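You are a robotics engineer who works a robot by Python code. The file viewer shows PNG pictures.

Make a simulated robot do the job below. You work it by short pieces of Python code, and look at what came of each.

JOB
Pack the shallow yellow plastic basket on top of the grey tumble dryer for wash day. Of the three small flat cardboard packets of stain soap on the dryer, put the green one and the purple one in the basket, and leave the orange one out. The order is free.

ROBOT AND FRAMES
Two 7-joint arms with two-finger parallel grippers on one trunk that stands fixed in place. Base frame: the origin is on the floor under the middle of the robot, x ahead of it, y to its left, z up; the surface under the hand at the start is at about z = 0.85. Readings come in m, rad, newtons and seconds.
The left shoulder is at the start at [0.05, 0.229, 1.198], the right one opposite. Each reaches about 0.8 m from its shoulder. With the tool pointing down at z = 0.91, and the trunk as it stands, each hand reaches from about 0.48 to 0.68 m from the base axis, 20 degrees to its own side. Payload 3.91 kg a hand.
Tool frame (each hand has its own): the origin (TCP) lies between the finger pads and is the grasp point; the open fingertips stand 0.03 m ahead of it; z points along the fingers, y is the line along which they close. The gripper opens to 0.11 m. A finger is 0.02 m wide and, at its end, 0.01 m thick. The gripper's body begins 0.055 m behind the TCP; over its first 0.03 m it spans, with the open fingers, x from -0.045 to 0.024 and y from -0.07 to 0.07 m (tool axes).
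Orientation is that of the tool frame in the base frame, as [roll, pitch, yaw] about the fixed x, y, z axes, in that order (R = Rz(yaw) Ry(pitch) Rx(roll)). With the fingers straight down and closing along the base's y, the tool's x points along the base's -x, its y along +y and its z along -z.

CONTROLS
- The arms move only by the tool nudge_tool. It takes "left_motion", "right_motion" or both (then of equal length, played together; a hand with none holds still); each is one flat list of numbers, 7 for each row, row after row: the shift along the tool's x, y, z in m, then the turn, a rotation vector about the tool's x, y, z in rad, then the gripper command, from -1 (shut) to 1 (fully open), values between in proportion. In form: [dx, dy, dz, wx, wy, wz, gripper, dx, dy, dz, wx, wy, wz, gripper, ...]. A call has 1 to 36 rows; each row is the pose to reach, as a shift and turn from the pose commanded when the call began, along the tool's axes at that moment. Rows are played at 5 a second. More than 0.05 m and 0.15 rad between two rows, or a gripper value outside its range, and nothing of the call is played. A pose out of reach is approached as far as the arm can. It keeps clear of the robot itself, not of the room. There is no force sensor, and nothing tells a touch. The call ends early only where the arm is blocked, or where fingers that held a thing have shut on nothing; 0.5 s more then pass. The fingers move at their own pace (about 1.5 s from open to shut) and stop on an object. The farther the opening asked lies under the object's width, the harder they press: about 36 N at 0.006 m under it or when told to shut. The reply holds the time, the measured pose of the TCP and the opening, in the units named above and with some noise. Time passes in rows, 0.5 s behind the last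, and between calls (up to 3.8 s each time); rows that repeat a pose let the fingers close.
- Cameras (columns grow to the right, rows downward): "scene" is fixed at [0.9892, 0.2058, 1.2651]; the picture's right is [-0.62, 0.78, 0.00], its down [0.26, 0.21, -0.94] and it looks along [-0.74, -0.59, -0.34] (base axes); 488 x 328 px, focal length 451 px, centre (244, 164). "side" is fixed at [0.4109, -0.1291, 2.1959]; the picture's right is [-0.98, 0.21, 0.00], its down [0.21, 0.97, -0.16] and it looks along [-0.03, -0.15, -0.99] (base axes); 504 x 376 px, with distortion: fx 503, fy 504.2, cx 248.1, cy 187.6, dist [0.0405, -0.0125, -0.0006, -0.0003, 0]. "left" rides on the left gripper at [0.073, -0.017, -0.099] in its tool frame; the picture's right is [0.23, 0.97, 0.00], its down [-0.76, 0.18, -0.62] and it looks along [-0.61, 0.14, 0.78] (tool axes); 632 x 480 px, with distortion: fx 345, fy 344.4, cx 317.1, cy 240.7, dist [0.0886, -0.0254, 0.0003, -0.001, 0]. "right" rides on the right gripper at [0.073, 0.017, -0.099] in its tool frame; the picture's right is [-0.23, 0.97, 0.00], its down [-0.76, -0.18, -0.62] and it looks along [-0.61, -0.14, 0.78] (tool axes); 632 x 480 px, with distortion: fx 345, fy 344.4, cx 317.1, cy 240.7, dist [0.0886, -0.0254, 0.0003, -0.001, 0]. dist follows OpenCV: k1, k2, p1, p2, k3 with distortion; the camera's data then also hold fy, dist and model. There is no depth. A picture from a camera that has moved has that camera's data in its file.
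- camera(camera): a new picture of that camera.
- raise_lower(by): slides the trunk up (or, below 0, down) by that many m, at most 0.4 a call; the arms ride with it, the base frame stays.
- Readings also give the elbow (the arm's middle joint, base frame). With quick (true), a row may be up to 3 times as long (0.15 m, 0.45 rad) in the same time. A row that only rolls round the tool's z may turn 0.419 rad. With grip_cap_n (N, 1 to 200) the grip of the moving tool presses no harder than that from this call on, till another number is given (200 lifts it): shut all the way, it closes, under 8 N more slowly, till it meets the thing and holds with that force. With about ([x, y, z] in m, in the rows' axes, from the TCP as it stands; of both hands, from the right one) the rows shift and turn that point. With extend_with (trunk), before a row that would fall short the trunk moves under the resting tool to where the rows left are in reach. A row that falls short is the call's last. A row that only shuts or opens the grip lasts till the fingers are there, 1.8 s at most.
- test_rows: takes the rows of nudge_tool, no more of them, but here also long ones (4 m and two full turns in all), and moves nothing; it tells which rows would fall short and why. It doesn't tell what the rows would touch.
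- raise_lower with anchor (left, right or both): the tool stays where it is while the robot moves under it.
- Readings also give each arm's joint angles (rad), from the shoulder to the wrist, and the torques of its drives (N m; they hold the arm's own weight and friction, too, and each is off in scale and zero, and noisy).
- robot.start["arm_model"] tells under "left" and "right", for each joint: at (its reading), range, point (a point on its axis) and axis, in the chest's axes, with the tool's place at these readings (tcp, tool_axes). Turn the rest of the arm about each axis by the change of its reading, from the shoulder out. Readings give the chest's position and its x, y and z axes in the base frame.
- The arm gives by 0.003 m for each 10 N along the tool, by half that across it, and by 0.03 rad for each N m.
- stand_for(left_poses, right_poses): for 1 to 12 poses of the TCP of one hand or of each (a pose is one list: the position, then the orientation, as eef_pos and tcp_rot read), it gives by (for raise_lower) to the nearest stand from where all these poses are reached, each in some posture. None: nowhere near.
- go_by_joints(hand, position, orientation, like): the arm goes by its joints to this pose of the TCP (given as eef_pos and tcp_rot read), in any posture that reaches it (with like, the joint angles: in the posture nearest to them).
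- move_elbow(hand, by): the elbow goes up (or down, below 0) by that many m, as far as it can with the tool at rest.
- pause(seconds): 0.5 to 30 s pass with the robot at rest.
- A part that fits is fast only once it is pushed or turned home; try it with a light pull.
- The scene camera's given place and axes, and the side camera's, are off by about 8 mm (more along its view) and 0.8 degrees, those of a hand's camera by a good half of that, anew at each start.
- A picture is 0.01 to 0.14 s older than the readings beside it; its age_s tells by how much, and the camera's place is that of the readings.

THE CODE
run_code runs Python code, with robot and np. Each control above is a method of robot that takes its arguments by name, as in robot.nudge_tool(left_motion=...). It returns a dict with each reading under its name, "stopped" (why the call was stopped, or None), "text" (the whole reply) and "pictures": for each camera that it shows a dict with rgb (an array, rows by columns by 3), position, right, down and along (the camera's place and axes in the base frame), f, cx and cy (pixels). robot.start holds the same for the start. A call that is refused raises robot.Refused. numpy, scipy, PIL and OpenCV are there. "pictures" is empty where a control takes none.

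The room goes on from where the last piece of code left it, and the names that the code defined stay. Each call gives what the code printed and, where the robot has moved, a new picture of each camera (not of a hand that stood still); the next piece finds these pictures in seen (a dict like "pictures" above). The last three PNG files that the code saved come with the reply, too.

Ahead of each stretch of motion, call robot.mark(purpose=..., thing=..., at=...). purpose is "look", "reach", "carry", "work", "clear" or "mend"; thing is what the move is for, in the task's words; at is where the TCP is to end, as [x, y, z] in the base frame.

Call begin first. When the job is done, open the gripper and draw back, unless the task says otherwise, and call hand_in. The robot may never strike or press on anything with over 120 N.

Request:
begin()

```text
The code runs in /workdir/runs/start0.
time_s: 0.0
left_eef_pos: [0.4087, -0.0818, 1.1376]
left_tcp_rot: [3.141, 0.002, -3.141]
left_grip_width: 0.11
left_joint angles: [2.019, -0.003, -1.696, 1.403, -1.108, 1.531, -1.773]
left_joint torques: [12.54, 3.31, 5.16, -3.22, 0.19, 0.04, 0.02]
left_elbow: [0.3296, 0.2072, 1.3286]
right_eef_pos: [0.3403, -0.3882, 1.1735]
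right_tcp_rot: [-3.141, -0.001, 3.139]
right_grip_width: 0.1099
right_joint angles: [-0.099, 1.892, 0.461, 1.97, -1.133, 1.754, -2.609]
right_joint torques: [6.85, 9.94, 3.97, -1.47, 0.09, -0.09, -0.01]
right_elbow: [0.0791, -0.5217, 1.3006]
trunk travel left (down, up): [-0.418, 0.085]
chest position: [0.0004, 0.0001, 1.1982]
chest axes: [[1.0, 0.0, 0.0], [0.0, 1.0, 0.0], [0.0, 0.0, 1.0]]
at 0 s; pictures: scene, right, left, side
```

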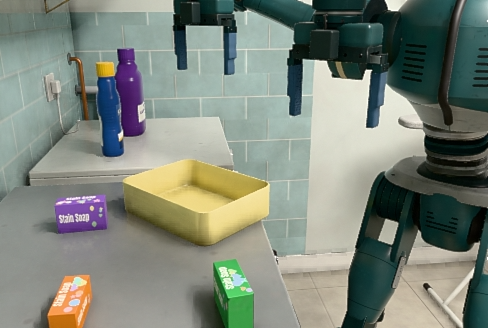

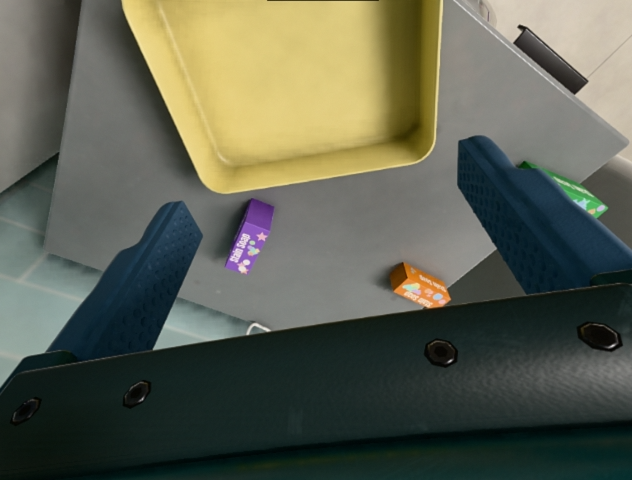

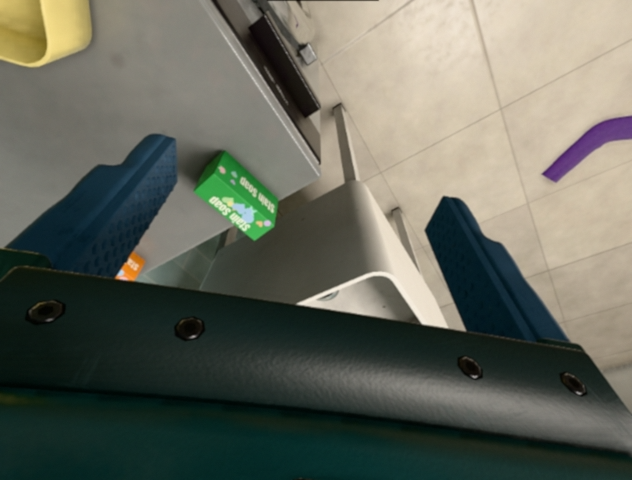

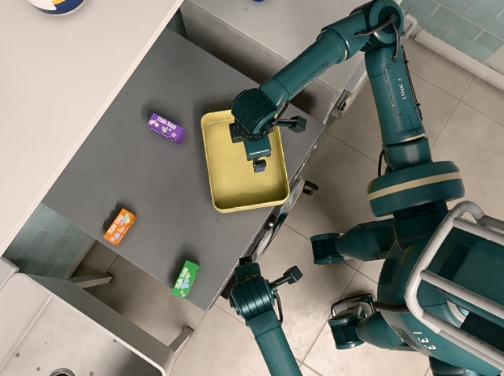

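```python
from PIL import Image
import cv2
S=robot.start
print(S.keys())
for k,p in S['pictures'].items():
    print(k,{a:(b if a!='rgb' else b.shape) for a,b in p.items()})
print(S['arm_model'])
def crop(p,box,s,name):
    im=Image.fromarray(p['rgb']).crop(box)
    im=im.resize((im.width*s,im.height*s),Image.BICUBIC); im.save(name)
crop(S['pictures']['side'],(90,70,330,320),5,'a.png')
crop(S['pictures']['scene'],(30,140,300,328),5,'b.png')
crop(S['pictures']['right'],(100,0,632,340),3,'c.png')
```

```text
dict_keys(['stopped', 'text', 'time_s', 'left_eef_pos', 'left_tcp_rot', 'left_grip_width', 'left_joint angles', 'left_joint torques', 'left_elbow', 'right_eef_pos', 'right_tcp_rot', 'right_grip_width', 'right_joint angles', 'right_joint torques', 'right_elbow', 'trunk travel left (down, up)', 'chest position', 'chest axes', 'pictures', 'arm_model'])
scene {'position': array([0.9892, 0.2058, 1.2651]), 'right': array([-0.6243,  0.7812,  0.    ]), 'down': array([ 0.2639,  0.2109, -0.9412]), 'along': array([-0.7353, -0.5876, -0.3378]), 'f': 450.6, 'cx': 244.0, 'cy': 164.0, 'age_s': 0.018, 'rgb': (328, 488, 3)}
right {'position': array([ 0.2666, -0.3697,  1.2727]), 'right': array([2.284e-01, 9.735e-01, 9.000e-04]), 'down': array([ 0.762 , -0.1793,  0.6223]), 'along': array([ 0.606 , -0.1414, -0.7827]), 'f': 345.0, 'cx': 317.1, 'cy': 240.7, 'fy': 344.4, 'dist': array([ 0.0886, -0.0254,  0.0003, -0.001 ,  0.    ]), 'model': 'radial', 'age_s': 0.031, 'rgb': (480, 632, 3)}
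left {'position': array([ 0.3347, -0.0991,  1.2359]), 'right': array([-2.294e-01,  9.733e-01, -8.000e-04]), 'down': array([0.7609, 0.1798, 0.6235]), 'along': array([ 0.607 ,  0.1424, -0.7818]), 'f': 345.0, 'cx': 317.1, 'cy': 240.7, 'fy': 344.4, 'dist': array([ 0.0886, -0.0254,  0.0003, -0.001 ,  0.    ]), 'model': 'radial', 'age_s': 0.043, 'rgb': (480, 632, 3)}
side {'position': array([ 0.4109, -0.1291,  2.1959]), 'right': array([-0.9771,  0.2126,  0.    ]), 'down': array([ 0.21  ,  0.9653, -0.1553]), 'along': array([-0.033 , -0.1518, -0.9879]), 'f': 503.0, 'cx': 248.1, 'cy': 187.6, 'fy': 504.2, 'dist': array([ 0.0405, -0.0125, -0.0006, -0.0003,  0.    ]), 'model': 'radial', 'age_s': 0.028, 'rgb': (376, 504, 3)}
{'left': {'at': [2.01917, -0.00279, -1.69594, 1.40272, -1.10811, 1.53048, -1.77256], 'range': [[-1.15192, 2.96706], [-0.40143, 2.56563], [-2.56563, 2.56563], [0.03491, 2.51327], [-2.86234, 2.86234], [-2.00713, 2.00713], [-3.00197, 3.00197]], 'point': [[0.05, 0.1646, 0.0], [0.05, 0.229, 0.0], [0.1338, 0.2287, 0.0403], [0.3304, 0.2083, 0.1321], [0.3674, 0.1176, 0.1372], [0.4085, -0.082, 0.1291], [0.4085, -0.0821, 0.0741]], 'axis': [[0.0, -1.0, 0.0], [-0.4335, 0.0, 0.9012], [-0.9012, 0.0028, -0.4335], [0.4304, 0.1248, -0.894], [-0.2017, 0.9787, 0.0396], [0.9794, 0.2018, 0.0004], [-0.0005, 0.0006, 1.0]], 'slides': [False, False, False, False, False, False, False], 'tcp': [0.4086, -0.0822, -0.0609], 'tool_axes': [[-1.0, -0.0015, -0.0005], [-0.0015, 1.0, -0.0006], [0.0005, -0.0006, -1.0]]}, 'right': {'at': [-0.10018, 1.89211, 0.46024, 1.97013, -1.13202, 1.75336, -2.60944], 'range': [[-1.15192, 2.96706], [-0.40143, 2.56563], [-2.56563, 2.56563], [0.03491, 2.51327], [-2.86234, 2.86234], [-2.00713, 2.00713], [-3.00197, 3.00197]], 'point': [[0.05, -0.1646, 0.0], [0.05, -0.229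, 0.0], [0.0529, -0.3172, 0.0292], [0.0785, -0.5203, 0.104], [0.1677, -0.4889, 0.1298], [0.3407, -0.3873, 0.1668], [0.3407, -0.3873, 0.1118]], 'axis': [[0.0, -1.0, 0.0], [-0.995, 0.0, 0.0999], [0.0316, -0.9488, 0.3142], [-0.3569, 0.2829, 0.8903], [0.8479, 0.4981, 0.1817], [-0.5066, 0.8622, 0.0001], [0.0001, 0.0001, -1.0]], 'slides': [False, False, False, False, False, False, False], 'tcp': [0.3407, -0.3873, -0.0232], 'tool_axes': [[-1.0, 0.0009, -0.0001], [0.0009, 1.0, 0.0001], [0.0001, 0.0001, -1.0]]}}
at 0 s; pictures: a.png, b.png, c.png
```

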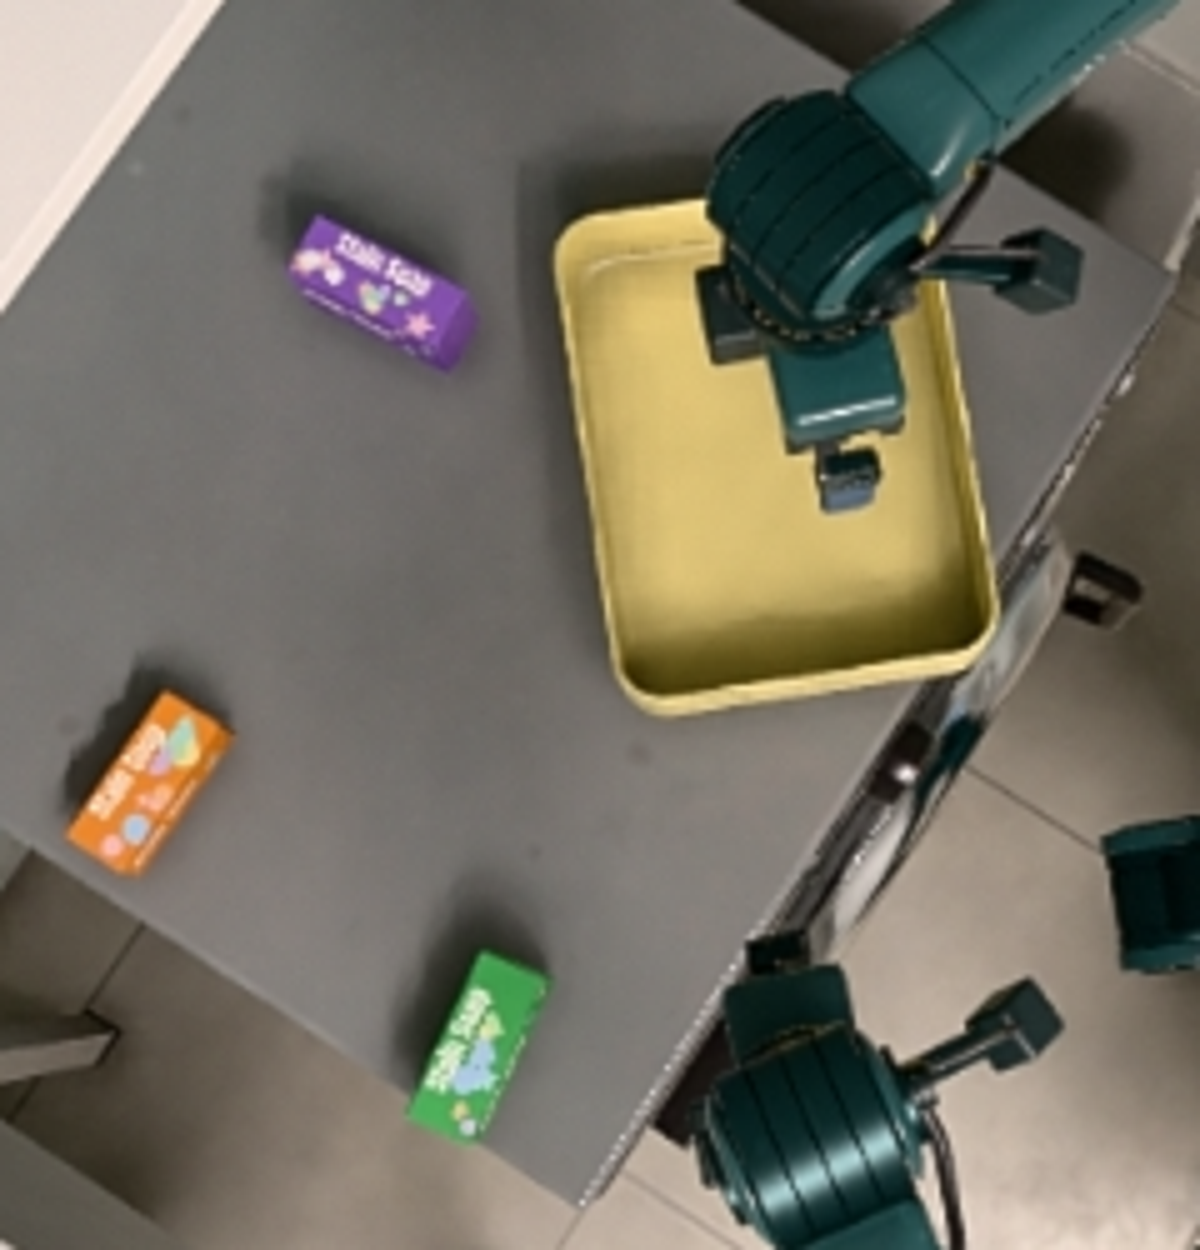

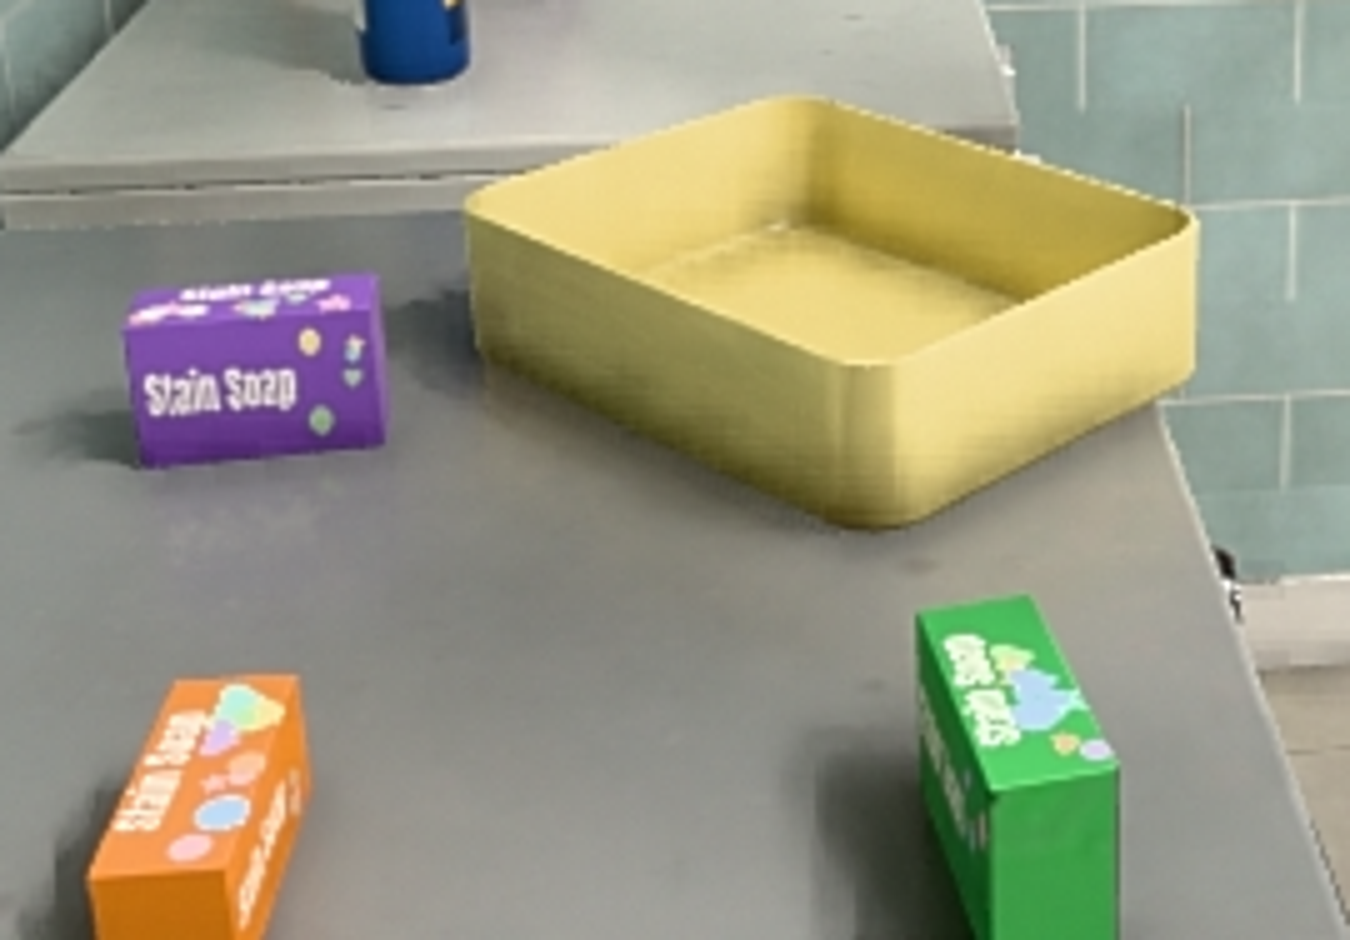

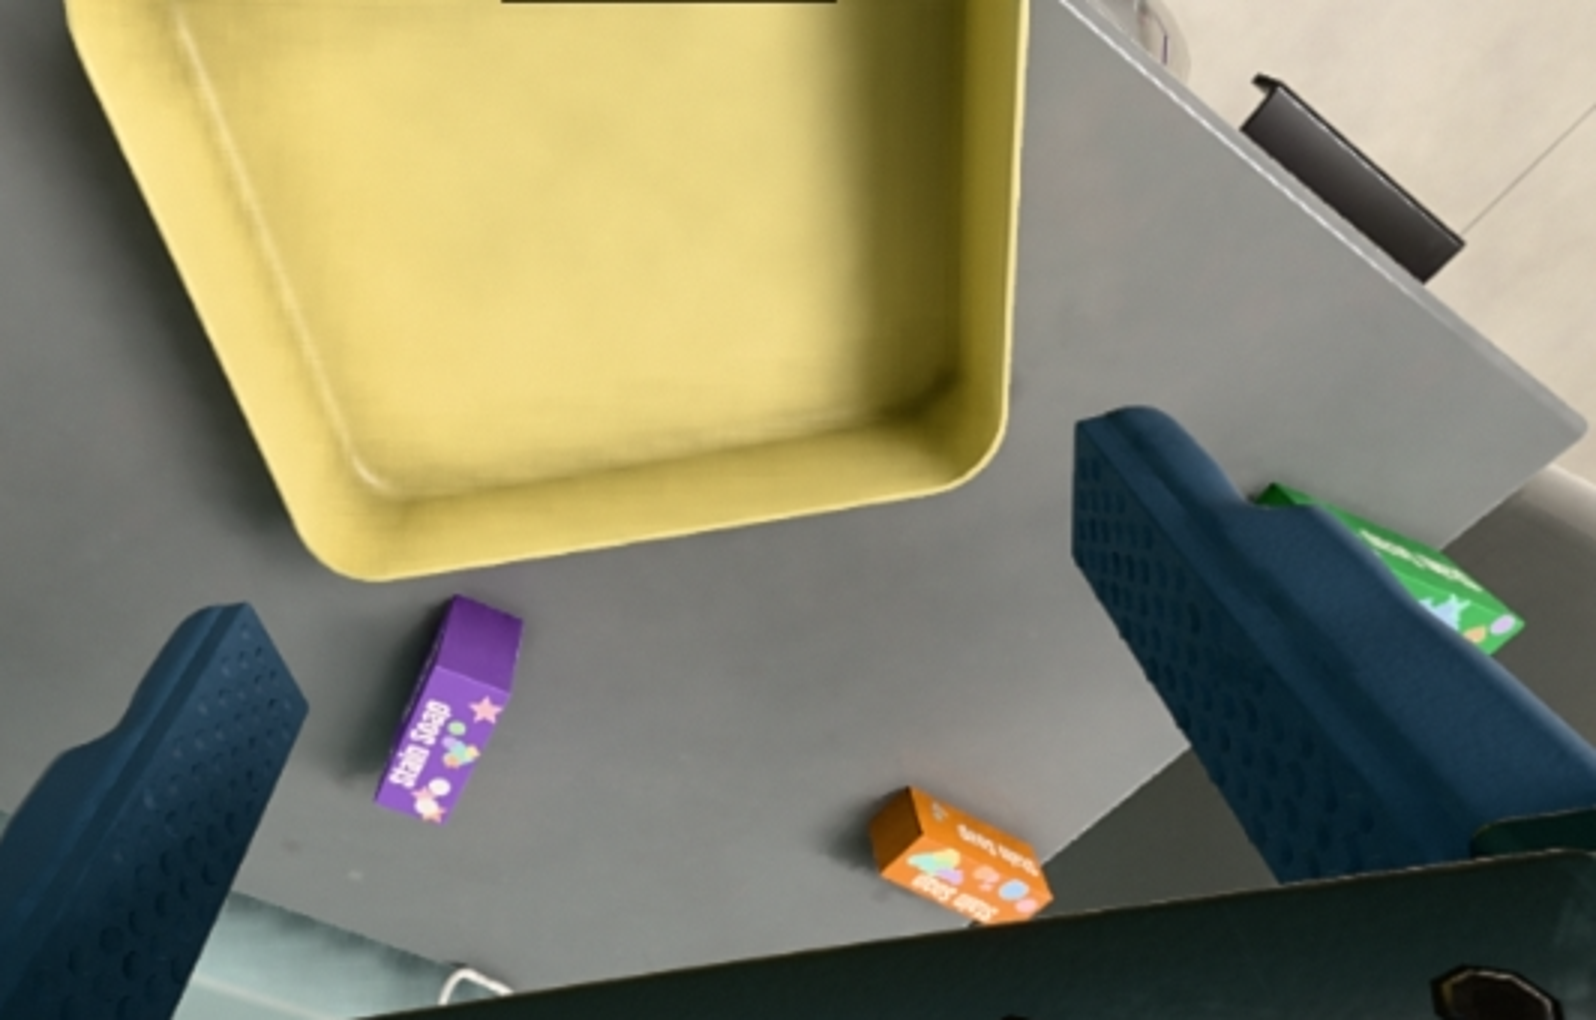

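```python
def ray(p,u,v):
    f=p['f']; fy=p.get('fy',f)
    if 'dist' in p:
        K=np.array([[f,0,p['cx']],[0,fy,p['cy']],[0,0,1.]])
        x,y=cv2.undistortPoints(np.array([[[u,v]]],float),K,np.array(p['dist'],float))[0,0]
    else: x,y=(u-p['cx'])/f,(v-p['cy'])/fy
    d=x*np.array(p['right'])+y*np.array(p['down'])+np.array(p['along'])
    return np.array(p['position']),d/np.linalg.norm(d)
def onz(p,u,v,z):
    o,d=ray(p,u,v); return o+d*(z-o[2])/d[2]
def tri(*obs):
    A=np.zeros((3,3));b=np.zeros(3);rs=[ray(*o) for o in obs]
    for o,d in rs:
        M=np.eye(3)-np.outer(d,d);A+=M;b+=M@o
    x=np.linalg.solve(A,b)
    return x.round(4),[round(np.linalg.norm(np.cross(x-o,d)),4) for o,d in rs]
def proj(p,X):
    X=np.atleast_2d(X)-p['position']
    c=np.stack([X@p['right'],X@p['down'],X@p['along']],1)
    f=p['f'];fy=p.get('fy',f)
    K=np.array([[f,0,p['cx']],[0,fy,p['cy']],[0,0,1.]])
    return cv2.projectPoints(c,np.zeros(3),np.zeros(3),K,np.array(p.get('dist',np.zeros(5)),float))[0][:,0]
P=S['pictures']
sd=lambda u,v:(P['side'],90+u/5-.5,70+v/5-.5)
sc=lambda u,v:(P['scene'],30+u/5-.5,140+v/5-.5)
rt=lambda u,v:(P['right'],100+u/3-.5,v/3-.5)
print('purple top')
print(tri(sd(318,214),sc(133,291),rt(375,800)))
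print(tri(sd(289,265),sc(124,326),rt(445,824)))
print(tri(sd(468,293),sc(376,274),rt(440,667)))
print(tri(sd(437,346),sc(380,308),rt(511,692)))
print('purple bottom',tri(sd(452,372),sc(386,443),rt(523,620)))
print('orange top')
print(tri(sd(165,690),sc(175,680),rt(881,873)))
print(tri(sd(220,728),sc(299,675),rt(922,838)))
print(tri(sd(122,872),sc(226,871),rt(1052,900)))
print('green');print(tri(sd(468,1143),sc(1118,766),rt(1524,625)))
crop(P['left'],(150,110,350,270),6,'a.png')
crop(P['left'],(0,0,340,300),4,'b.png')
crop(P['side'],(0,0,504,376),3,'c.png')
```

```text
purple top
(array([ 0.5775, -0.5849,  0.8975]), [np.float64(0.0066), np.float64(0.011), np.float64(0.0049)])
(array([ 0.5981, -0.5578,  0.8988]), [np.float64(0.006), np.float64(0.0095), np.float64(0.005)])
(array([ 0.5075, -0.5252,  0.8983]), [np.float64(0.0063), np.float64(0.0103), np.float64(0.0043)])
(array([ 0.5274, -0.4987,  0.8985]), [np.float64(0.0041), np.float64(0.0077), np.float64(0.0039)])
purple bottom (array([ 0.5281, -0.5   ,  0.839 ]), [np.float64(0.0051), np.float64(0.0101), np.float64(0.0053)])
orange top
(array([ 0.7034, -0.3494,  0.8831]), [np.float64(0.0037), np.float64(0.0096), np.float64(0.0073)])
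(array([ 0.6791, -0.3246,  0.8835]), [np.float64(0.004), np.float64(0.0086), np.float64(0.0053)])
(array([ 0.742 , -0.2607,  0.884 ]), [np.float64(0.0044), np.float64(0.0091), np.float64(0.0063)])
green
(array([ 0.5861, -0.0893,  0.907 ]), [np.float64(0.0004), np.float64(0.0092), np.float64(0.0089)])
at 0 s; pictures: a.png, b.png, c.png
```

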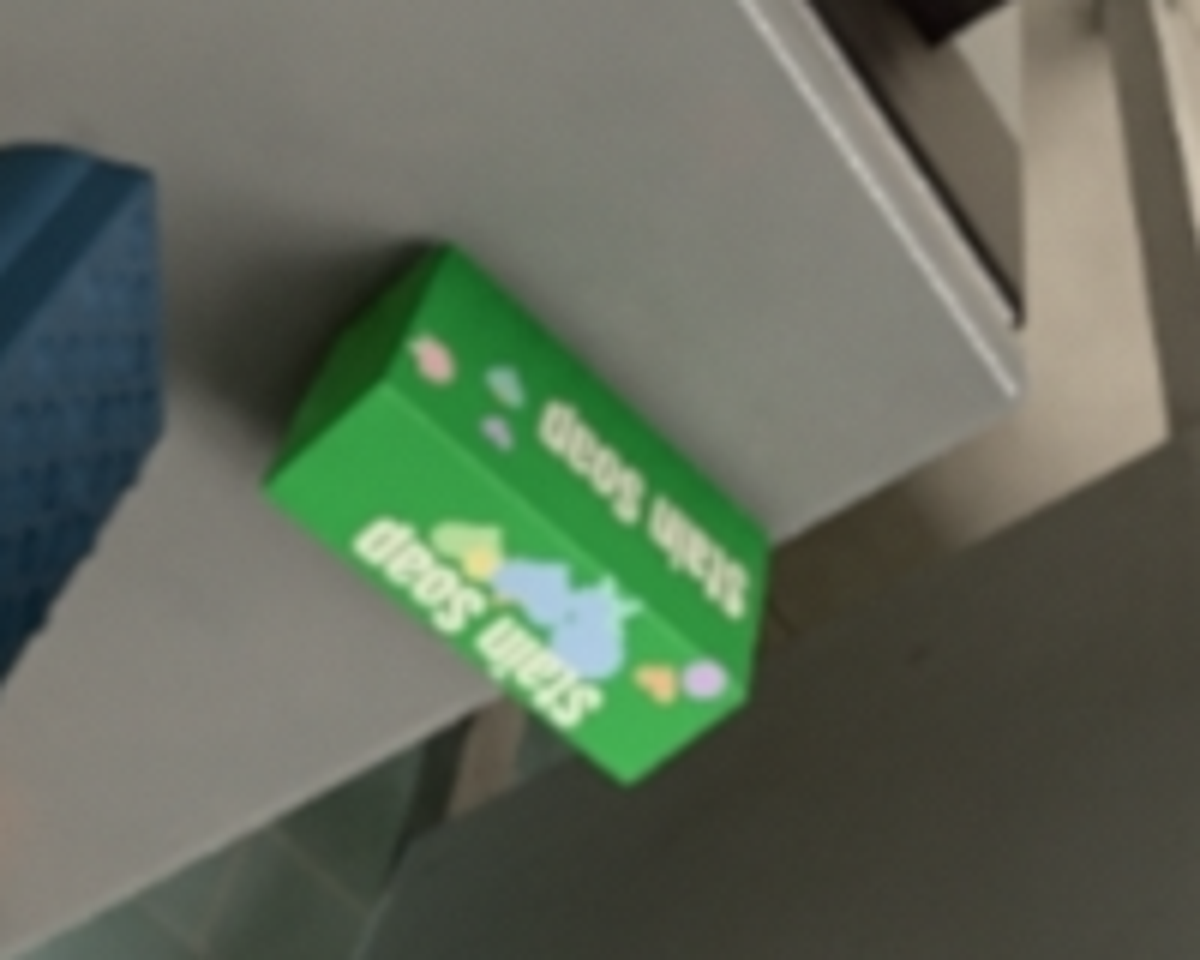

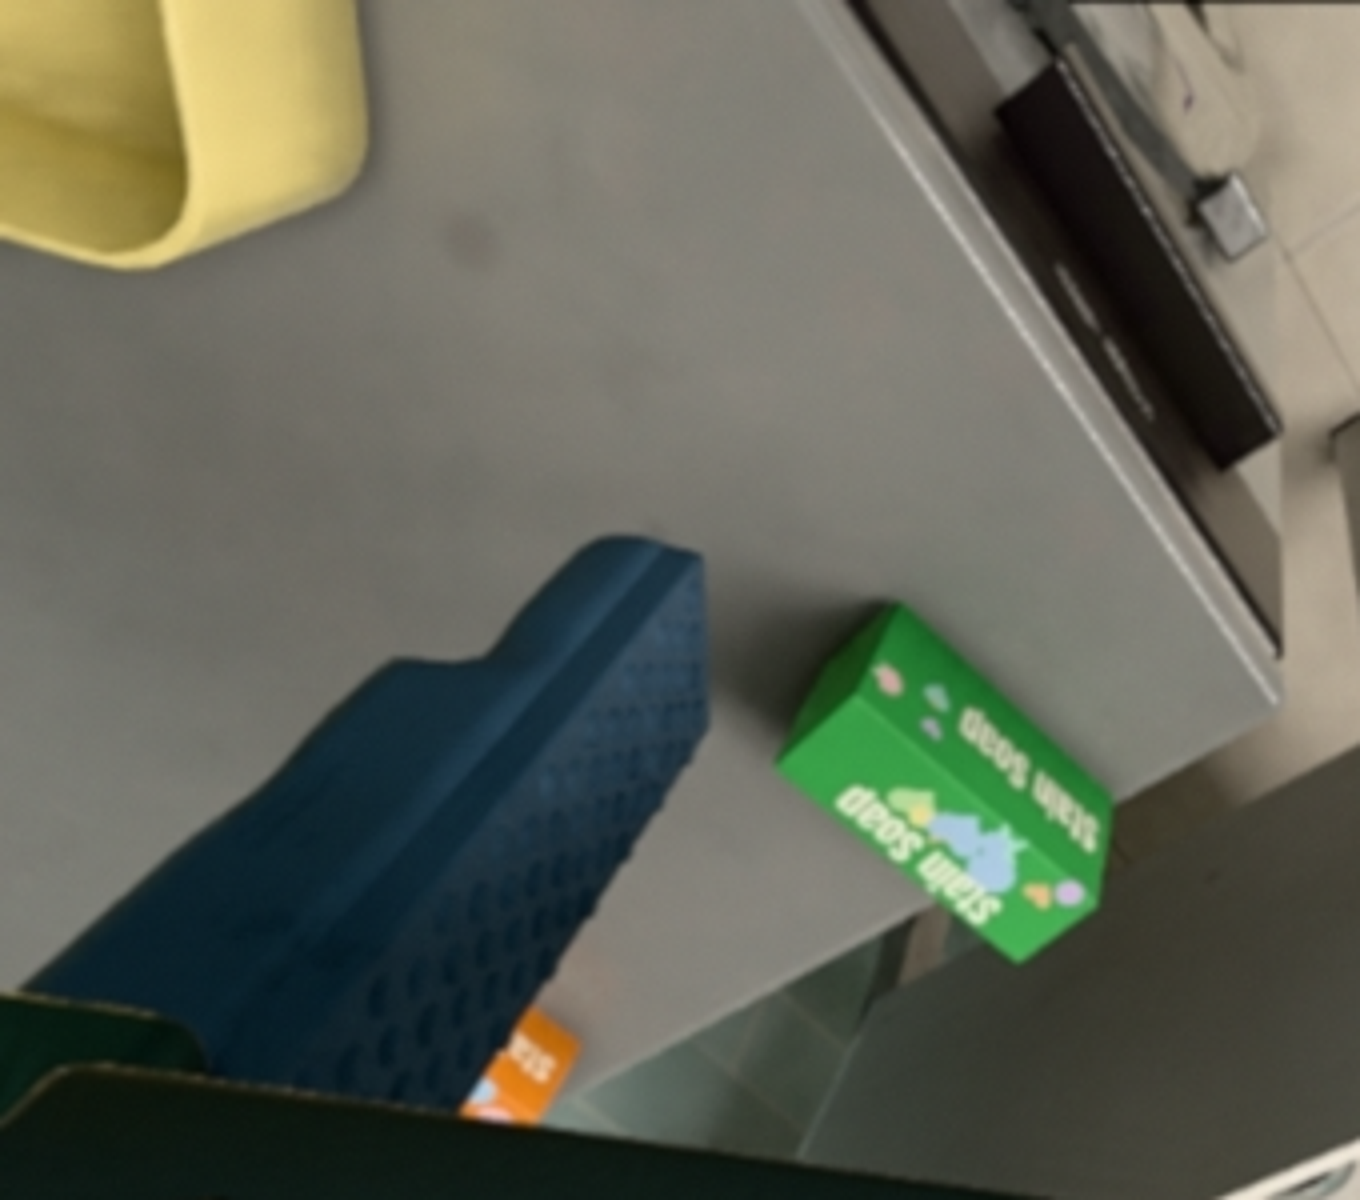

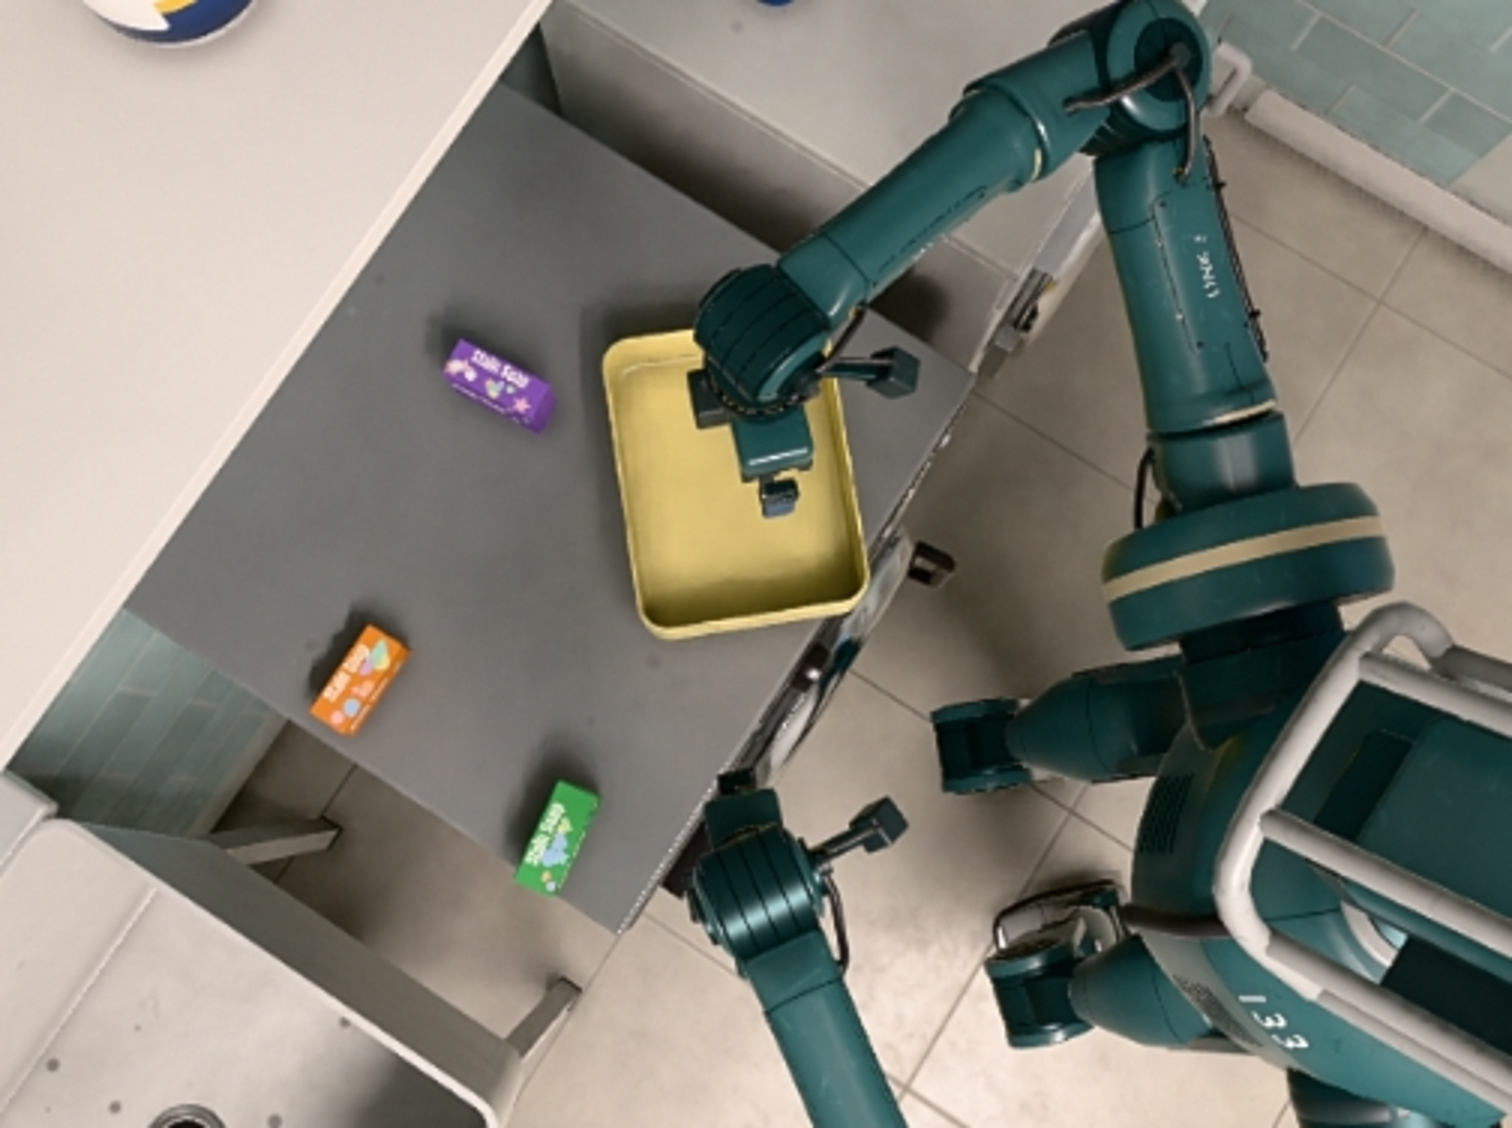

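```python
from scipy.optimize import least_squares
from scipy.spatial.transform import Rotation as Rot
la=lambda u,v:(P['left'],150+u/6-.5,110+v/6-.5)
lb=lambda u,v:(P['left'],u/4-.5,v/4-.5)
for k in P: P[k]['name']=k
OBS={
'p1':[sd(318,214),sc(133,291),rt(375,800)],
'p2':[sd(289,265),sc(124,326),rt(445,824)],
'p3':[sd(468,293),sc(376,274),rt(440,667)],
'p4':[sd(437,346),sc(380,308),rt(511,692)],
'p4b':[sd(452,372),sc(386,443),rt(523,620)],
'o1':[sd(165,690),sc(175,680),rt(881,873)],
'o2':[sd(220,728),sc(299,675),rt(922,838)],
'o3':[sd(122,872),sc(226,871),rt(1052,900),lb(581,1047)],
'o2b':[sd(236,737),sc(311,787),rt(910,787)],
'g1':[sd(483,950),sc(916,614),la(262,487)],
'g2':[sd(543,978),sc(1030,595),la(386,381)],
'g3':[sd(468,1143),sc(1118,766),rt(1524,625),la(747,697)],
'g4':[sd(406,1113),sc(992,791),la(628,786)],
'g2b':[rt(1274,483),la(451,243)],
'spot':[sd(640,752),lb(472,242),sc(915,565)],
'corner':[sd(583,1208),lb(1278,706),rt(1586,430)],
}
def adj(p,e):
    R=Rot.from_rotvec(e[3:]).as_matrix();q=dict(p)
    q['position']=p['position']+e[:3]
    for a in('right','down','along'):q[a]=R@p[a]
    return q
cams=['scene','side','left','right'];sig={'scene':(.008,.014),'side':(.008,.014),'left':(.004,.008),'right':(.004,.008)}
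names=list(OBS)
x0=np.r_[np.zeros(24),np.concatenate([tri(*OBS[n])[0] for n in names])]
def res(x):
    C={c:adj(P[c],x[6*i:6*i+6]) for i,c in enumerate(cams)};r=[]
    for i,c in enumerate(cams): r+=list(x[6*i:6*i+3]/sig[c][0]*1.5)+list(x[6*i+3:6*i+6]/sig[c][1]*1.5)
    for j,n in enumerate(names):
        X=x[24+3*j:27+3*j]
        for p,u,v in OBS[n]: r+=list((proj(C[p['name']],X)[0]-[u,v])/.7)
    zs=np.array([x[24+3*names.index(n)+2] for n in('p4b','o2b','g2b','spot')])
    r+=list((zs-zs.mean())/.001)+[(zs.mean()-.85)/.005]
    return np.array(r)
o=least_squares(res,x0);x=o.x
print(o.cost,x[:24].reshape(4,6).round(4))
PT={n:x[24+3*j:27+3*j] for j,n in enumerate(names)}
for n in names:print(n,PT[n].round(4))
E={c:x[6*i:6*i+6] for i,c in enumerate(cams)}
C={c:adj(P[c],E[c]) for c in cams}
for k,ns in(('p',['p1','p2','p4','p3']),('g',['g1','g2','g3','g4'])):
    q=np.array([PT[n] for n in ns]);d=(q[3]+q[2]-q[0]-q[1])/2
    print(k,q.mean(0).round(4),np.linalg.norm(q-np.roll(q,1,0),axis=1).round(4),np.degrees(np.arctan2(d[1],d[0])))
A=lambda t:(C[t[0]['name']],t[1],t[2])
for z in(.91,.92,.93):
    print(z)
    print(' side',[onz(*A(sd(*q)),z)[:2].round(3) for q in[(565,222),(625,685),(985,642),(585,470),(800,677),(970,420),(660,205)]])
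    print(' right',[onz(*A(rt(*q)),z)[:2].round(3) for q in[(330,567),(985,468),(660,535),(1018,200),(190,300)]])
    print(' scene',[onz(*A(sc(*q)),z)[:2].round(3) for q in[(467,205),(865,365),(1198,218),(805,96)]])
```

```text
138.96995845637198 [[-0.0014 -0.0051 -0.0112  0.0046  0.0224 -0.0035]
 [ 0.0029 -0.001  -0.0016 -0.0037  0.0011  0.0022]
 [-0.0095  0.0048  0.007  -0.0125 -0.0283  0.0037]
 [ 0.0091 -0.0033 -0.0026 -0.0036  0.0056 -0.0112]]
p1 [ 0.5748 -0.5867  0.8981]
p2 [ 0.5956 -0.5591  0.8996]
p3 [ 0.5057 -0.5265  0.9008]
p4 [ 0.5252 -0.5004  0.9009]
p4b [ 0.5251 -0.5009  0.8443]
o1 [ 0.7004 -0.3537  0.882 ]
o2 [ 0.6765 -0.3291  0.8828]
o3 [ 0.7372 -0.266   0.8772]
o2b [ 0.6765 -0.3281  0.8449]
g1 [ 0.5633 -0.1872  0.9065]
g2 [ 0.5351 -0.1663  0.907 ]
g3 [ 0.5878 -0.0936  0.9077]
g4 [ 0.617  -0.1125  0.9092]
g2b [ 0.5352 -0.1657  0.8471]
spot [ 0.4659 -0.2773  0.846 ]
corner [ 0.5433 -0.0472  0.8446]
p [ 0.5503 -0.5432  0.8999] [0.0916 0.0346 0.0917 0.0326] 139.51915869235168
g [ 0.5758 -0.1399  0.9076] [0.092  0.0351 0.0898 0.0348] 54.176920764034264
0.91
 side [array([ 0.446, -0.55 ]), array([ 0.465, -0.303]), array([ 0.279, -0.285]), array([ 0.463, -0.417]), array([ 0.376, -0.288]), array([ 0.261, -0.401]), array([ 0.395, -0.549])]
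 right [array([ 0.445, -0.547]), array([ 0.464, -0.295]), array([ 0.461, -0.417]), array([ 0.377, -0.283]), array([ 0.343, -0.547])]
 scene [array([ 0.449, -0.544]), array([ 0.456, -0.308]), array([ 0.259, -0.302]), array([ 0.252, -0.541])]
0.92
 side [array([ 0.446, -0.547]), array([ 0.464, -0.301]), array([ 0.28 , -0.284]), array([ 0.462, -0.415]), array([ 0.376, -0.286]), array([ 0.262, -0.399]), array([ 0.396, -0.546])]
 right [array([ 0.44 , -0.542]), array([ 0.458, -0.298]), array([ 0.456, -0.416]), array([ 0.374, -0.285]), array([ 0.341, -0.542])]
 scene [array([ 0.465, -0.522]), array([ 0.471, -0.294]), array([ 0.28 , -0.287]), array([ 0.273, -0.519])]
0.93
 side [array([ 0.446, -0.544]), array([ 0.464, -0.3  ]), array([ 0.281, -0.283]), array([ 0.462, -0.413]), array([ 0.376, -0.285]), array([ 0.263, -0.397]), array([ 0.396, -0.542])]
 right [array([ 0.435, -0.537]), array([ 0.453, -0.3  ]), array([ 0.451, -0.415]), array([ 0.371, -0.288]), array([ 0.339, -0.538])]
 scene [array([ 0.481, -0.5  ]), array([ 0.487, -0.279]), array([ 0.302, -0.273]), array([ 0.295, -0.498])]
at 0 s; pictures: none, as the robot has not moved
```

```python
OBS['o3']=OBS['o3'][:3]
o=least_squares(res,x0);x=o.x
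print(o.cost,x[:24].reshape(4,6).round(4))
PT={n:x[24+3*j:27+3*j] for j,n in enumerate(names)}
E={c:x[6*i:6*i+6] for i,c in enumerate(cams)}
C={c:adj(P[c],E[c]) for c in cams}
for n in names:print(n,PT[n].round(4),[ (proj(C[p['name']],PT[n])[0]-[u,v]).round(1) for p,u,v in OBS[n]])
for k,ns in(('p',['p1','p2','p4','p3']),('g',['g1','g2','g3','g4'])):
    q=np.array([PT[n] for n in ns]);d=(q[3]+q[2]-q[0]-q[1])/2
    print(k,q.mean(0).round(4),np.linalg.norm(q-np.roll(q,1,0),axis=1).round(4),np.degrees(np.arctan2(d[1],d[0])))
for z in(.91,.915,.92):
    print(z)
    print(' side',[onz(*A(sd(*q)),z)[:2].round(3) for q in[(565,222),(625,685),(985,642),(585,470),(800,677),(970,420),(660,205)]])
    print(' right',[onz(*A(rt(*q)),z)[:2].round(3) for q in[(330,567),(985,468),(660,535),(1018,200),(190,300)]])
    print(' scene',[onz(*A(sc(*q)),z)[:2].round(3) for q in[(467,205),(865,365),(1198,218),(805,96)]])
for z in (1.3,1.4,1.5,1.6):
    print('shelf',z,[onz(C['side'],u/3,v/3,z)[:2].round(3) for u,v in[(550,0),(280,385),(0,772)]])
print('dryer edge',[onz(*A(sd(*q)),.85)[:2].round(3) for q in[(583,1208),(1172,275),(738,0),(0,825)]])
```

```text
14.35570619024436 [[-0.0049  0.001  -0.0022 -0.0008  0.0097 -0.011 ]
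 [-0.0018  0.0003  0.0014 -0.0029  0.0023  0.0046]
 [ 0.      0.0013  0.0023  0.0019 -0.0006  0.0032]
 [ 0.0016 -0.0016 -0.0017 -0.006  -0.0019 -0.0054]]
p1 [ 0.5686 -0.5823  0.905 ] [array([ 0. , -0.3]), array([0.6, 0.6]), array([-0.1,  0.5])]
p2 [ 0.5894 -0.555   0.9063] [array([-0.2,  0.7]), array([0.1, 0. ]), array([-0.4,  0.1])]
p3 [ 0.4997 -0.5228  0.9066] [array([-0.3, -0.1]), array([ 0.1, -0.1]), array([ 0.1, -0.1])]
p4 [ 0.5191 -0.4969  0.9066] [array([0.5, 0.1]), array([-1.1, -0.5]), array([ 0.3, -0.5])]
p4b [ 0.5199 -0.4981  0.8482] [array([ 0., -0.]), array([-0.1, -0.4]), array([0.2, 0. ])]
o1 [ 0.6949 -0.3509  0.8873] [array([ 0.1, -0. ]), array([0.5, 0.3]), array([-0.3,  0.6])]
o2 [ 0.6709 -0.3264  0.8876] [array([-0.2, -0.4]), array([-0.3, -0.2]), array([ 0.4, -0.5])]
o3 [ 0.7346 -0.2632  0.8867] [array([-0.7, -0.1]), array([ 0.1, -0.1]), array([ 0.1, -0.3])]
o2b [ 0.6715 -0.3256  0.8487] [array([-0.3, -0.3]), array([0., 0.]), array([ 0.2, -0.2])]
g1 [ 0.5557 -0.1835  0.9069] [array([ 0.1, -0.1]), array([0.2, 0.2]), array([-0.2,  0.1])]
g2 [ 0.5281 -0.1628  0.908 ] [array([0.3, 0.1]), array([0.2, 0.2]), array([-0.2,  0.2])]
g3 [ 0.5806 -0.0912  0.9087] [array([0.2, 0.1]), array([-0.1,  0.1]), array([ 0.1, -0. ]), array([-0.1,  0. ])]
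g4 [ 0.6085 -0.111   0.9081] [array([0.2, 0.5]), array([-0.2, -0.1]), array([-0. , -0.1])]
g2b [ 0.5286 -0.1627  0.8491] [array([-0.4,  0. ]), array([ 0.5, -0. ])]
spot [ 0.4606 -0.2704  0.8483] [array([0.1, 0.4]), array([-0.2,  0.1]), array([ 0.1, -0.1])]
corner [ 0.5359 -0.0462  0.8478] [array([ 0.2, -0.7]), array([ 0.6, -0.1]), array([-0.1,  0.4])]
p [ 0.5442 -0.5392  0.9061] [0.091  0.0343 0.0912 0.0324] 139.80186327076908
g [ 0.5682 -0.1371  0.9079] [0.0897 0.0345 0.0888 0.0343] 53.87037260139463
0.91
 side [array([ 0.441, -0.549]), array([ 0.459, -0.3  ]), array([ 0.273, -0.284]), array([ 0.457, -0.415]), array([ 0.37 , -0.286]), array([ 0.255, -0.4  ]), array([ 0.39 , -0.547])]
 right [array([ 0.442, -0.546]), array([ 0.459, -0.293]), array([ 0.458, -0.416]), array([ 0.372, -0.281]), array([ 0.339, -0.547])]
 scene [array([ 0.435, -0.549]), array([ 0.445, -0.307]), array([ 0.251, -0.296]), array([ 0.239, -0.539])]
0.915
 side [array([ 0.441, -0.547]), array([ 0.459, -0.3  ]), array([ 0.273, -0.283]), array([ 0.457, -0.414]), array([ 0.37 , -0.285]), array([ 0.255, -0.399]), array([ 0.39 , -0.546])]
 right [array([ 0.44 , -0.544]), array([ 0.457, -0.294]), array([ 0.455, -0.415]), array([ 0.37 , -0.282]), array([ 0.338, -0.545])]
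 scene [array([ 0.443, -0.538]), array([ 0.453, -0.3  ]), array([ 0.262, -0.289]), array([ 0.25 , -0.528])]
0.92
 side [array([ 0.441, -0.545]), array([ 0.459, -0.299]), array([ 0.274, -0.282]), array([ 0.457, -0.413]), array([ 0.37 , -0.285]), array([ 0.256, -0.397]), array([ 0.39 , -0.544])]
 right [array([ 0.437, -0.541]), array([ 0.454, -0.295]), array([ 0.453, -0.414]), array([ 0.369, -0.283]), array([ 0.337, -0.542])]
 scene [array([ 0.45 , -0.527]), array([ 0.46 , -0.293]), array([ 0.272, -0.282]), array([ 0.26 , -0.518])]
shelf 1.3 [array([ 0.423, -0.649]), array([ 0.632, -0.436]), array([ 0.828, -0.239])]
shelf 1.4 [array([ 0.422, -0.591]), array([ 0.607, -0.401]), array([ 0.781, -0.227])]
shelf 1.5 [array([ 0.42 , -0.533]), array([ 0.582, -0.367]), array([ 0.734, -0.214])]
shelf 1.6 [array([ 0.419, -0.475]), array([ 0.558, -0.333]), array([ 0.688, -0.202])]
dryer edge [array([ 0.536, -0.045]), array([ 0.12 , -0.469]), array([ 0.322, -0.675]), array([ 0.801, -0.304])]
at 0 s; pictures: none, as the robot has not moved
```

```python
from scipy.interpolate import CubicSpline
R0=np.diag([-1.,1,-1])
def RR(yaw,tilt=0):
    # tilt>0: fingertips lean away from the camera side
    return Rot.from_euler('z',yaw,degrees=True).as_matrix()@Rot.from_euler('y',-tilt,degrees=True).as_matrix()@R0
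def pose(p,yaw,tilt=0): return list(map(float,p))+list(map(float,Rot.from_matrix(RR(yaw,tilt)).as_euler('xyz')))
cmd={h:(np.array(S['arm_model'][h]['tcp'])+[0,0,1.198],RR(0)) for h in('left','right')}
g=lambda w:w/0.055-1
def rows(h,L):
    p0,Rc=cmd[h];out=[]
    for p,R,gr in L: out+=list(Rc.T@(np.array(p)-p0))+list(Rot.from_matrix(Rc.T@R).as_rotvec())+[gr]
    return [float(a) for a in out]
for nm,ps in dict(purple=[pose([.544,-.539,.889],-40.2),pose([.544,-.539,.97],-40.2)],purple_t=[pose([.544,-.539,.889],-40.2,10),pose([.544,-.539,.97],-40.2,10)],green=[pose([.568,-.137,.889],-126.1)],basket=[pose([.345,-.468,.893],-94),pose([.365,-.358,.893],-94)]).items():
    print(nm,robot.stand_for(right_poses=ps)['text'])
print('left green',robot.stand_for(left_poses=[pose([.568,-.137,.889],53.9)])['text'])
for t in(0,10):
    L=[([.544,-.539,.96],RR(-40.2,t),.5),([.544,-.539,.889],RR(-40.2,t),.5),([.53,-.53,.99],RR(-40.2,t),.5),([.345,-.468,.99],RR(-94,t),.5),([.345,-.468,.893],RR(-94,t),.5),([.345,-.468,.99],RR(-94,t),.5),([.568,-.137,.97],RR(-126),.5),([.568,-.137,.889],RR(-126),.5)]
    print(t,robot.test_rows(right_motion=rows('right',L))['text'])
    print(t,robot.test_rows(right_motion=rows('right',L),left_motion=rows('left',[([.38,.15,1.14],RR(0),1)]*len(L)))['text'])
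```

```text
purple by: None
purple_t by: -0.1
green by: -0.1
basket by: 0.0
left green by: None
0 right hand would fall short: row 1, 2, 3, 7, 8 (row 1: joint 1 at its end (1 is at the shoulder); short by 0.016 m and 0.035 rad; another posture of the arm reaches the last pose; with extend_with the robot looks for a place from which the rows are in reach)
0 right hand would fall short: row 1, 2, 3, 7, 8 (row 1: joint 1 at its end (1 is at the shoulder); short by 0.016 m and 0.035 rad; another posture of the arm reaches the last pose; with extend_with the robot looks for a place from which the rows are in reach)
10 right hand would fall short: row 2, 7, 8 (row 2: joint 1 at its end (1 is at the shoulder); short by 0.043 m and 0.0 rad; another posture of the arm reaches the last pose; with extend_with the robot looks for a place from which the rows are in reach)
10 right hand would fall short: row 2, 7, 8 (row 2: joint 1 at its end (1 is at the shoulder); short by 0.043 m and 0.0 rad; another posture of the arm reaches the last pose; with extend_with the robot looks for a place from which the rows are in reach)
at 0 s; pictures: scene, side
```

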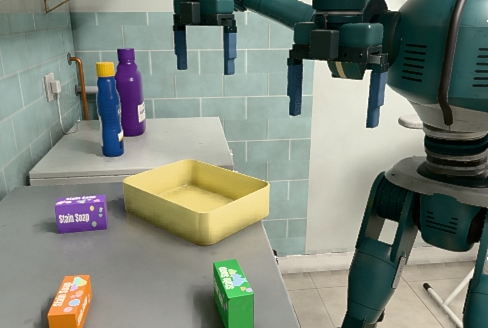

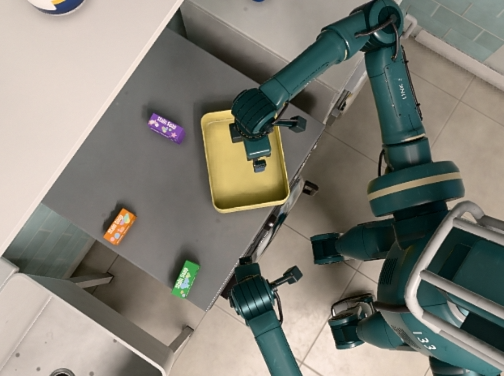

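```python
def fk(h,q,cz=1.198):
    m=S['arm_model'][h];R=np.eye(3);t=np.zeros(3);pts=[]
    for i in range(7):
        a=np.array(m['axis'][i]);a=a/np.linalg.norm(a);p=np.array(m['point'][i])
        pts.append(R@p+t+[0,0,cz])
        Ri=Rot.from_rotvec(a*(q[i]-m['at'][i])).as_matrix()
        t=t+R@(p-Ri@p);R=R@Ri
    return R@np.array(m['tcp'])+t+[0,0,cz],R@np.array(m['tool_axes']).T,np.array(pts)
def ik(h,p,R,q0,cz=1.198,w=1e-3):
    rg=np.array(S['arm_model'][h]['range'])
    def f(q):
        a,b,_=fk(h,q,cz);return np.r_[a-p,.2*Rot.from_matrix(b@R.T).as_rotvec(),w*(q-q0)]
    o=least_squares(f,np.clip(q0,rg[:,0]+.051,rg[:,1]-.051),bounds=(rg[:,0]+.05,rg[:,1]-.05))
    return o.x,np.linalg.norm(o.fun[:6])
q0=np.array(S['arm_model']['right']['at'])
for cz in(1.198,1.098):
  for nm,p,R in[('pur10',[.544,-.539,.889],RR(-40.2,10)),('pur15',[.544,-.539,.889],RR(-40.2,15)),('pur20',[.544,-.539,.889],RR(-40.2,20)),('gr',[.568,-.137,.889],RR(-126)),('gr54',[.568,-.137,.889],RR(54)),('bas',[.355,-.47,.893],RR(-40,15)),('bas',[.355,-.47,.893],RR(-94,15)),('bas2',[.365,-.358,.893],RR(-94,0))]:
    q,e=ik('right',np.array(p),R,q0,cz);print(cz,nm,q.round(2),round(e,4),fk('right',q,cz)[2][3].round(3))
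for t in(10,15,20,25):
    L=[([.53,-.527,.96],RR(-40.2,t),.5),([.544,-.539,.889],RR(-40.2,t),.5),([.53,-.53,.99],RR(-40.2,t),.5),([.345,-.468,.99],RR(-94,t),.5),([.345,-.468,.893],RR(-94,t),.5),([.345,-.468,.99],RR(-94,t),.5),([.568,-.137,.97],RR(-126),.5),([.568,-.137,.889],RR(-126),.5)]
    print(t,robot.test_rows(right_motion=rows('right',L))['text'])
```

```text
1.198 pur10 [ 0.85  0.82 -0.5   0.92 -2.33  1.49 -2.62] 0.0 [ 0.226 -0.449  1.067]
1.198 pur15 [ 0.77  0.85 -0.47  1.04 -2.36  1.44 -2.56] 0.0 [ 0.211 -0.455  1.058]
1.198 pur20 [ 0.7   0.87 -0.44  1.14 -2.41  1.38 -2.5 ] 0.0 [ 0.196 -0.46   1.051]
1.198 gr [-1.1   2.52  0.67  1.74 -1.27  0.64 -0.08] 0.1171 [ 0.288 -0.401  1.301]
1.198 gr54 [-1.1   2.52  0.67  1.82 -1.49  0.63 -2.95] 0.12 [ 0.288 -0.4    1.301]
1.198 bas [-0.24  1.71 -0.27  2.01 -1.97  0.96 -1.82] 0.0 [ 0.078 -0.537  1.229]
1.198 bas [-0.86  1.84  0.33  1.92 -1.83  1.15 -0.87] 0.0 [ 0.13  -0.526  1.241]
1.198 bas2 [-0.96  2.01  0.41  2.02 -1.59  0.93 -0.76] 0.0 [ 0.175 -0.506  1.263]
1.098 pur10 [-1.1   2.26  0.52  1.03 -1.03  1.05 -2.53] 0.0 [ 0.241 -0.462  1.175]
1.098 pur15 [-1.05  2.22  0.51  1.14 -1.17  0.96 -2.42] 0.0 [ 0.228 -0.47   1.179]
1.098 pur20 [-1.    2.19  0.47  1.24 -1.31  0.88 -2.3 ] 0.0 [ 0.218 -0.476  1.184]
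1.098 gr [-1.1   2.52  0.89  1.65 -1.22  0.94 -0.12] 0.078 [ 0.288 -0.398  1.204]
1.098 gr54 [-1.1   2.52  0.91  1.75 -1.43  0.92 -2.95] 0.0861 [ 0.288 -0.398  1.205]
1.098 bas [ 0.1   1.94 -0.43  2.09 -1.66  1.01 -1.93] 0.0 [ 0.058 -0.521  1.205]
1.098 bas [-0.4   1.71  0.24  2.   -1.74  1.51 -1.01] 0.0 [ 0.087 -0.535  1.135]
1.098 bas2 [-0.55  1.97  0.31  2.09 -1.39  1.17 -0.85] 0.0 [ 0.133 -0.512  1.197]
10 right hand would fall short: row 2, 7, 8 (row 2: joint 1 at its end (1 is at the shoulder); short by 0.033 m and 0.0 rad; another posture of the arm reaches the last pose; with extend_with the robot looks for a place from which the rows are in reach)
15 right hand would fall short: row 2, 7, 8 (row 2: joint 1 at its end (1 is at the shoulder); short by 0.02 m and 0.0 rad; another posture of the arm reaches the last pose; with extend_with the robot looks for a place from which the rows are in reach)
20 right hand would fall short: row 2, 7, 8 (row 2: joint 1 at its end (1 is at the shoulder); short by 0.01 m and 0.0 rad; another posture of the arm reaches the last pose; with extend_with the robot looks for a place from which the rows are in reach)
25 right hand would fall short: row 2, 7, 8 (row 2: joint 1 at its end (1 is at the shoulder); short by 0.003 m and 0.0 rad; another posture of the arm reaches the last pose; with extend_with the robot looks for a place from which the rows are in reach)
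at 0 s; pictures: scene, side
```

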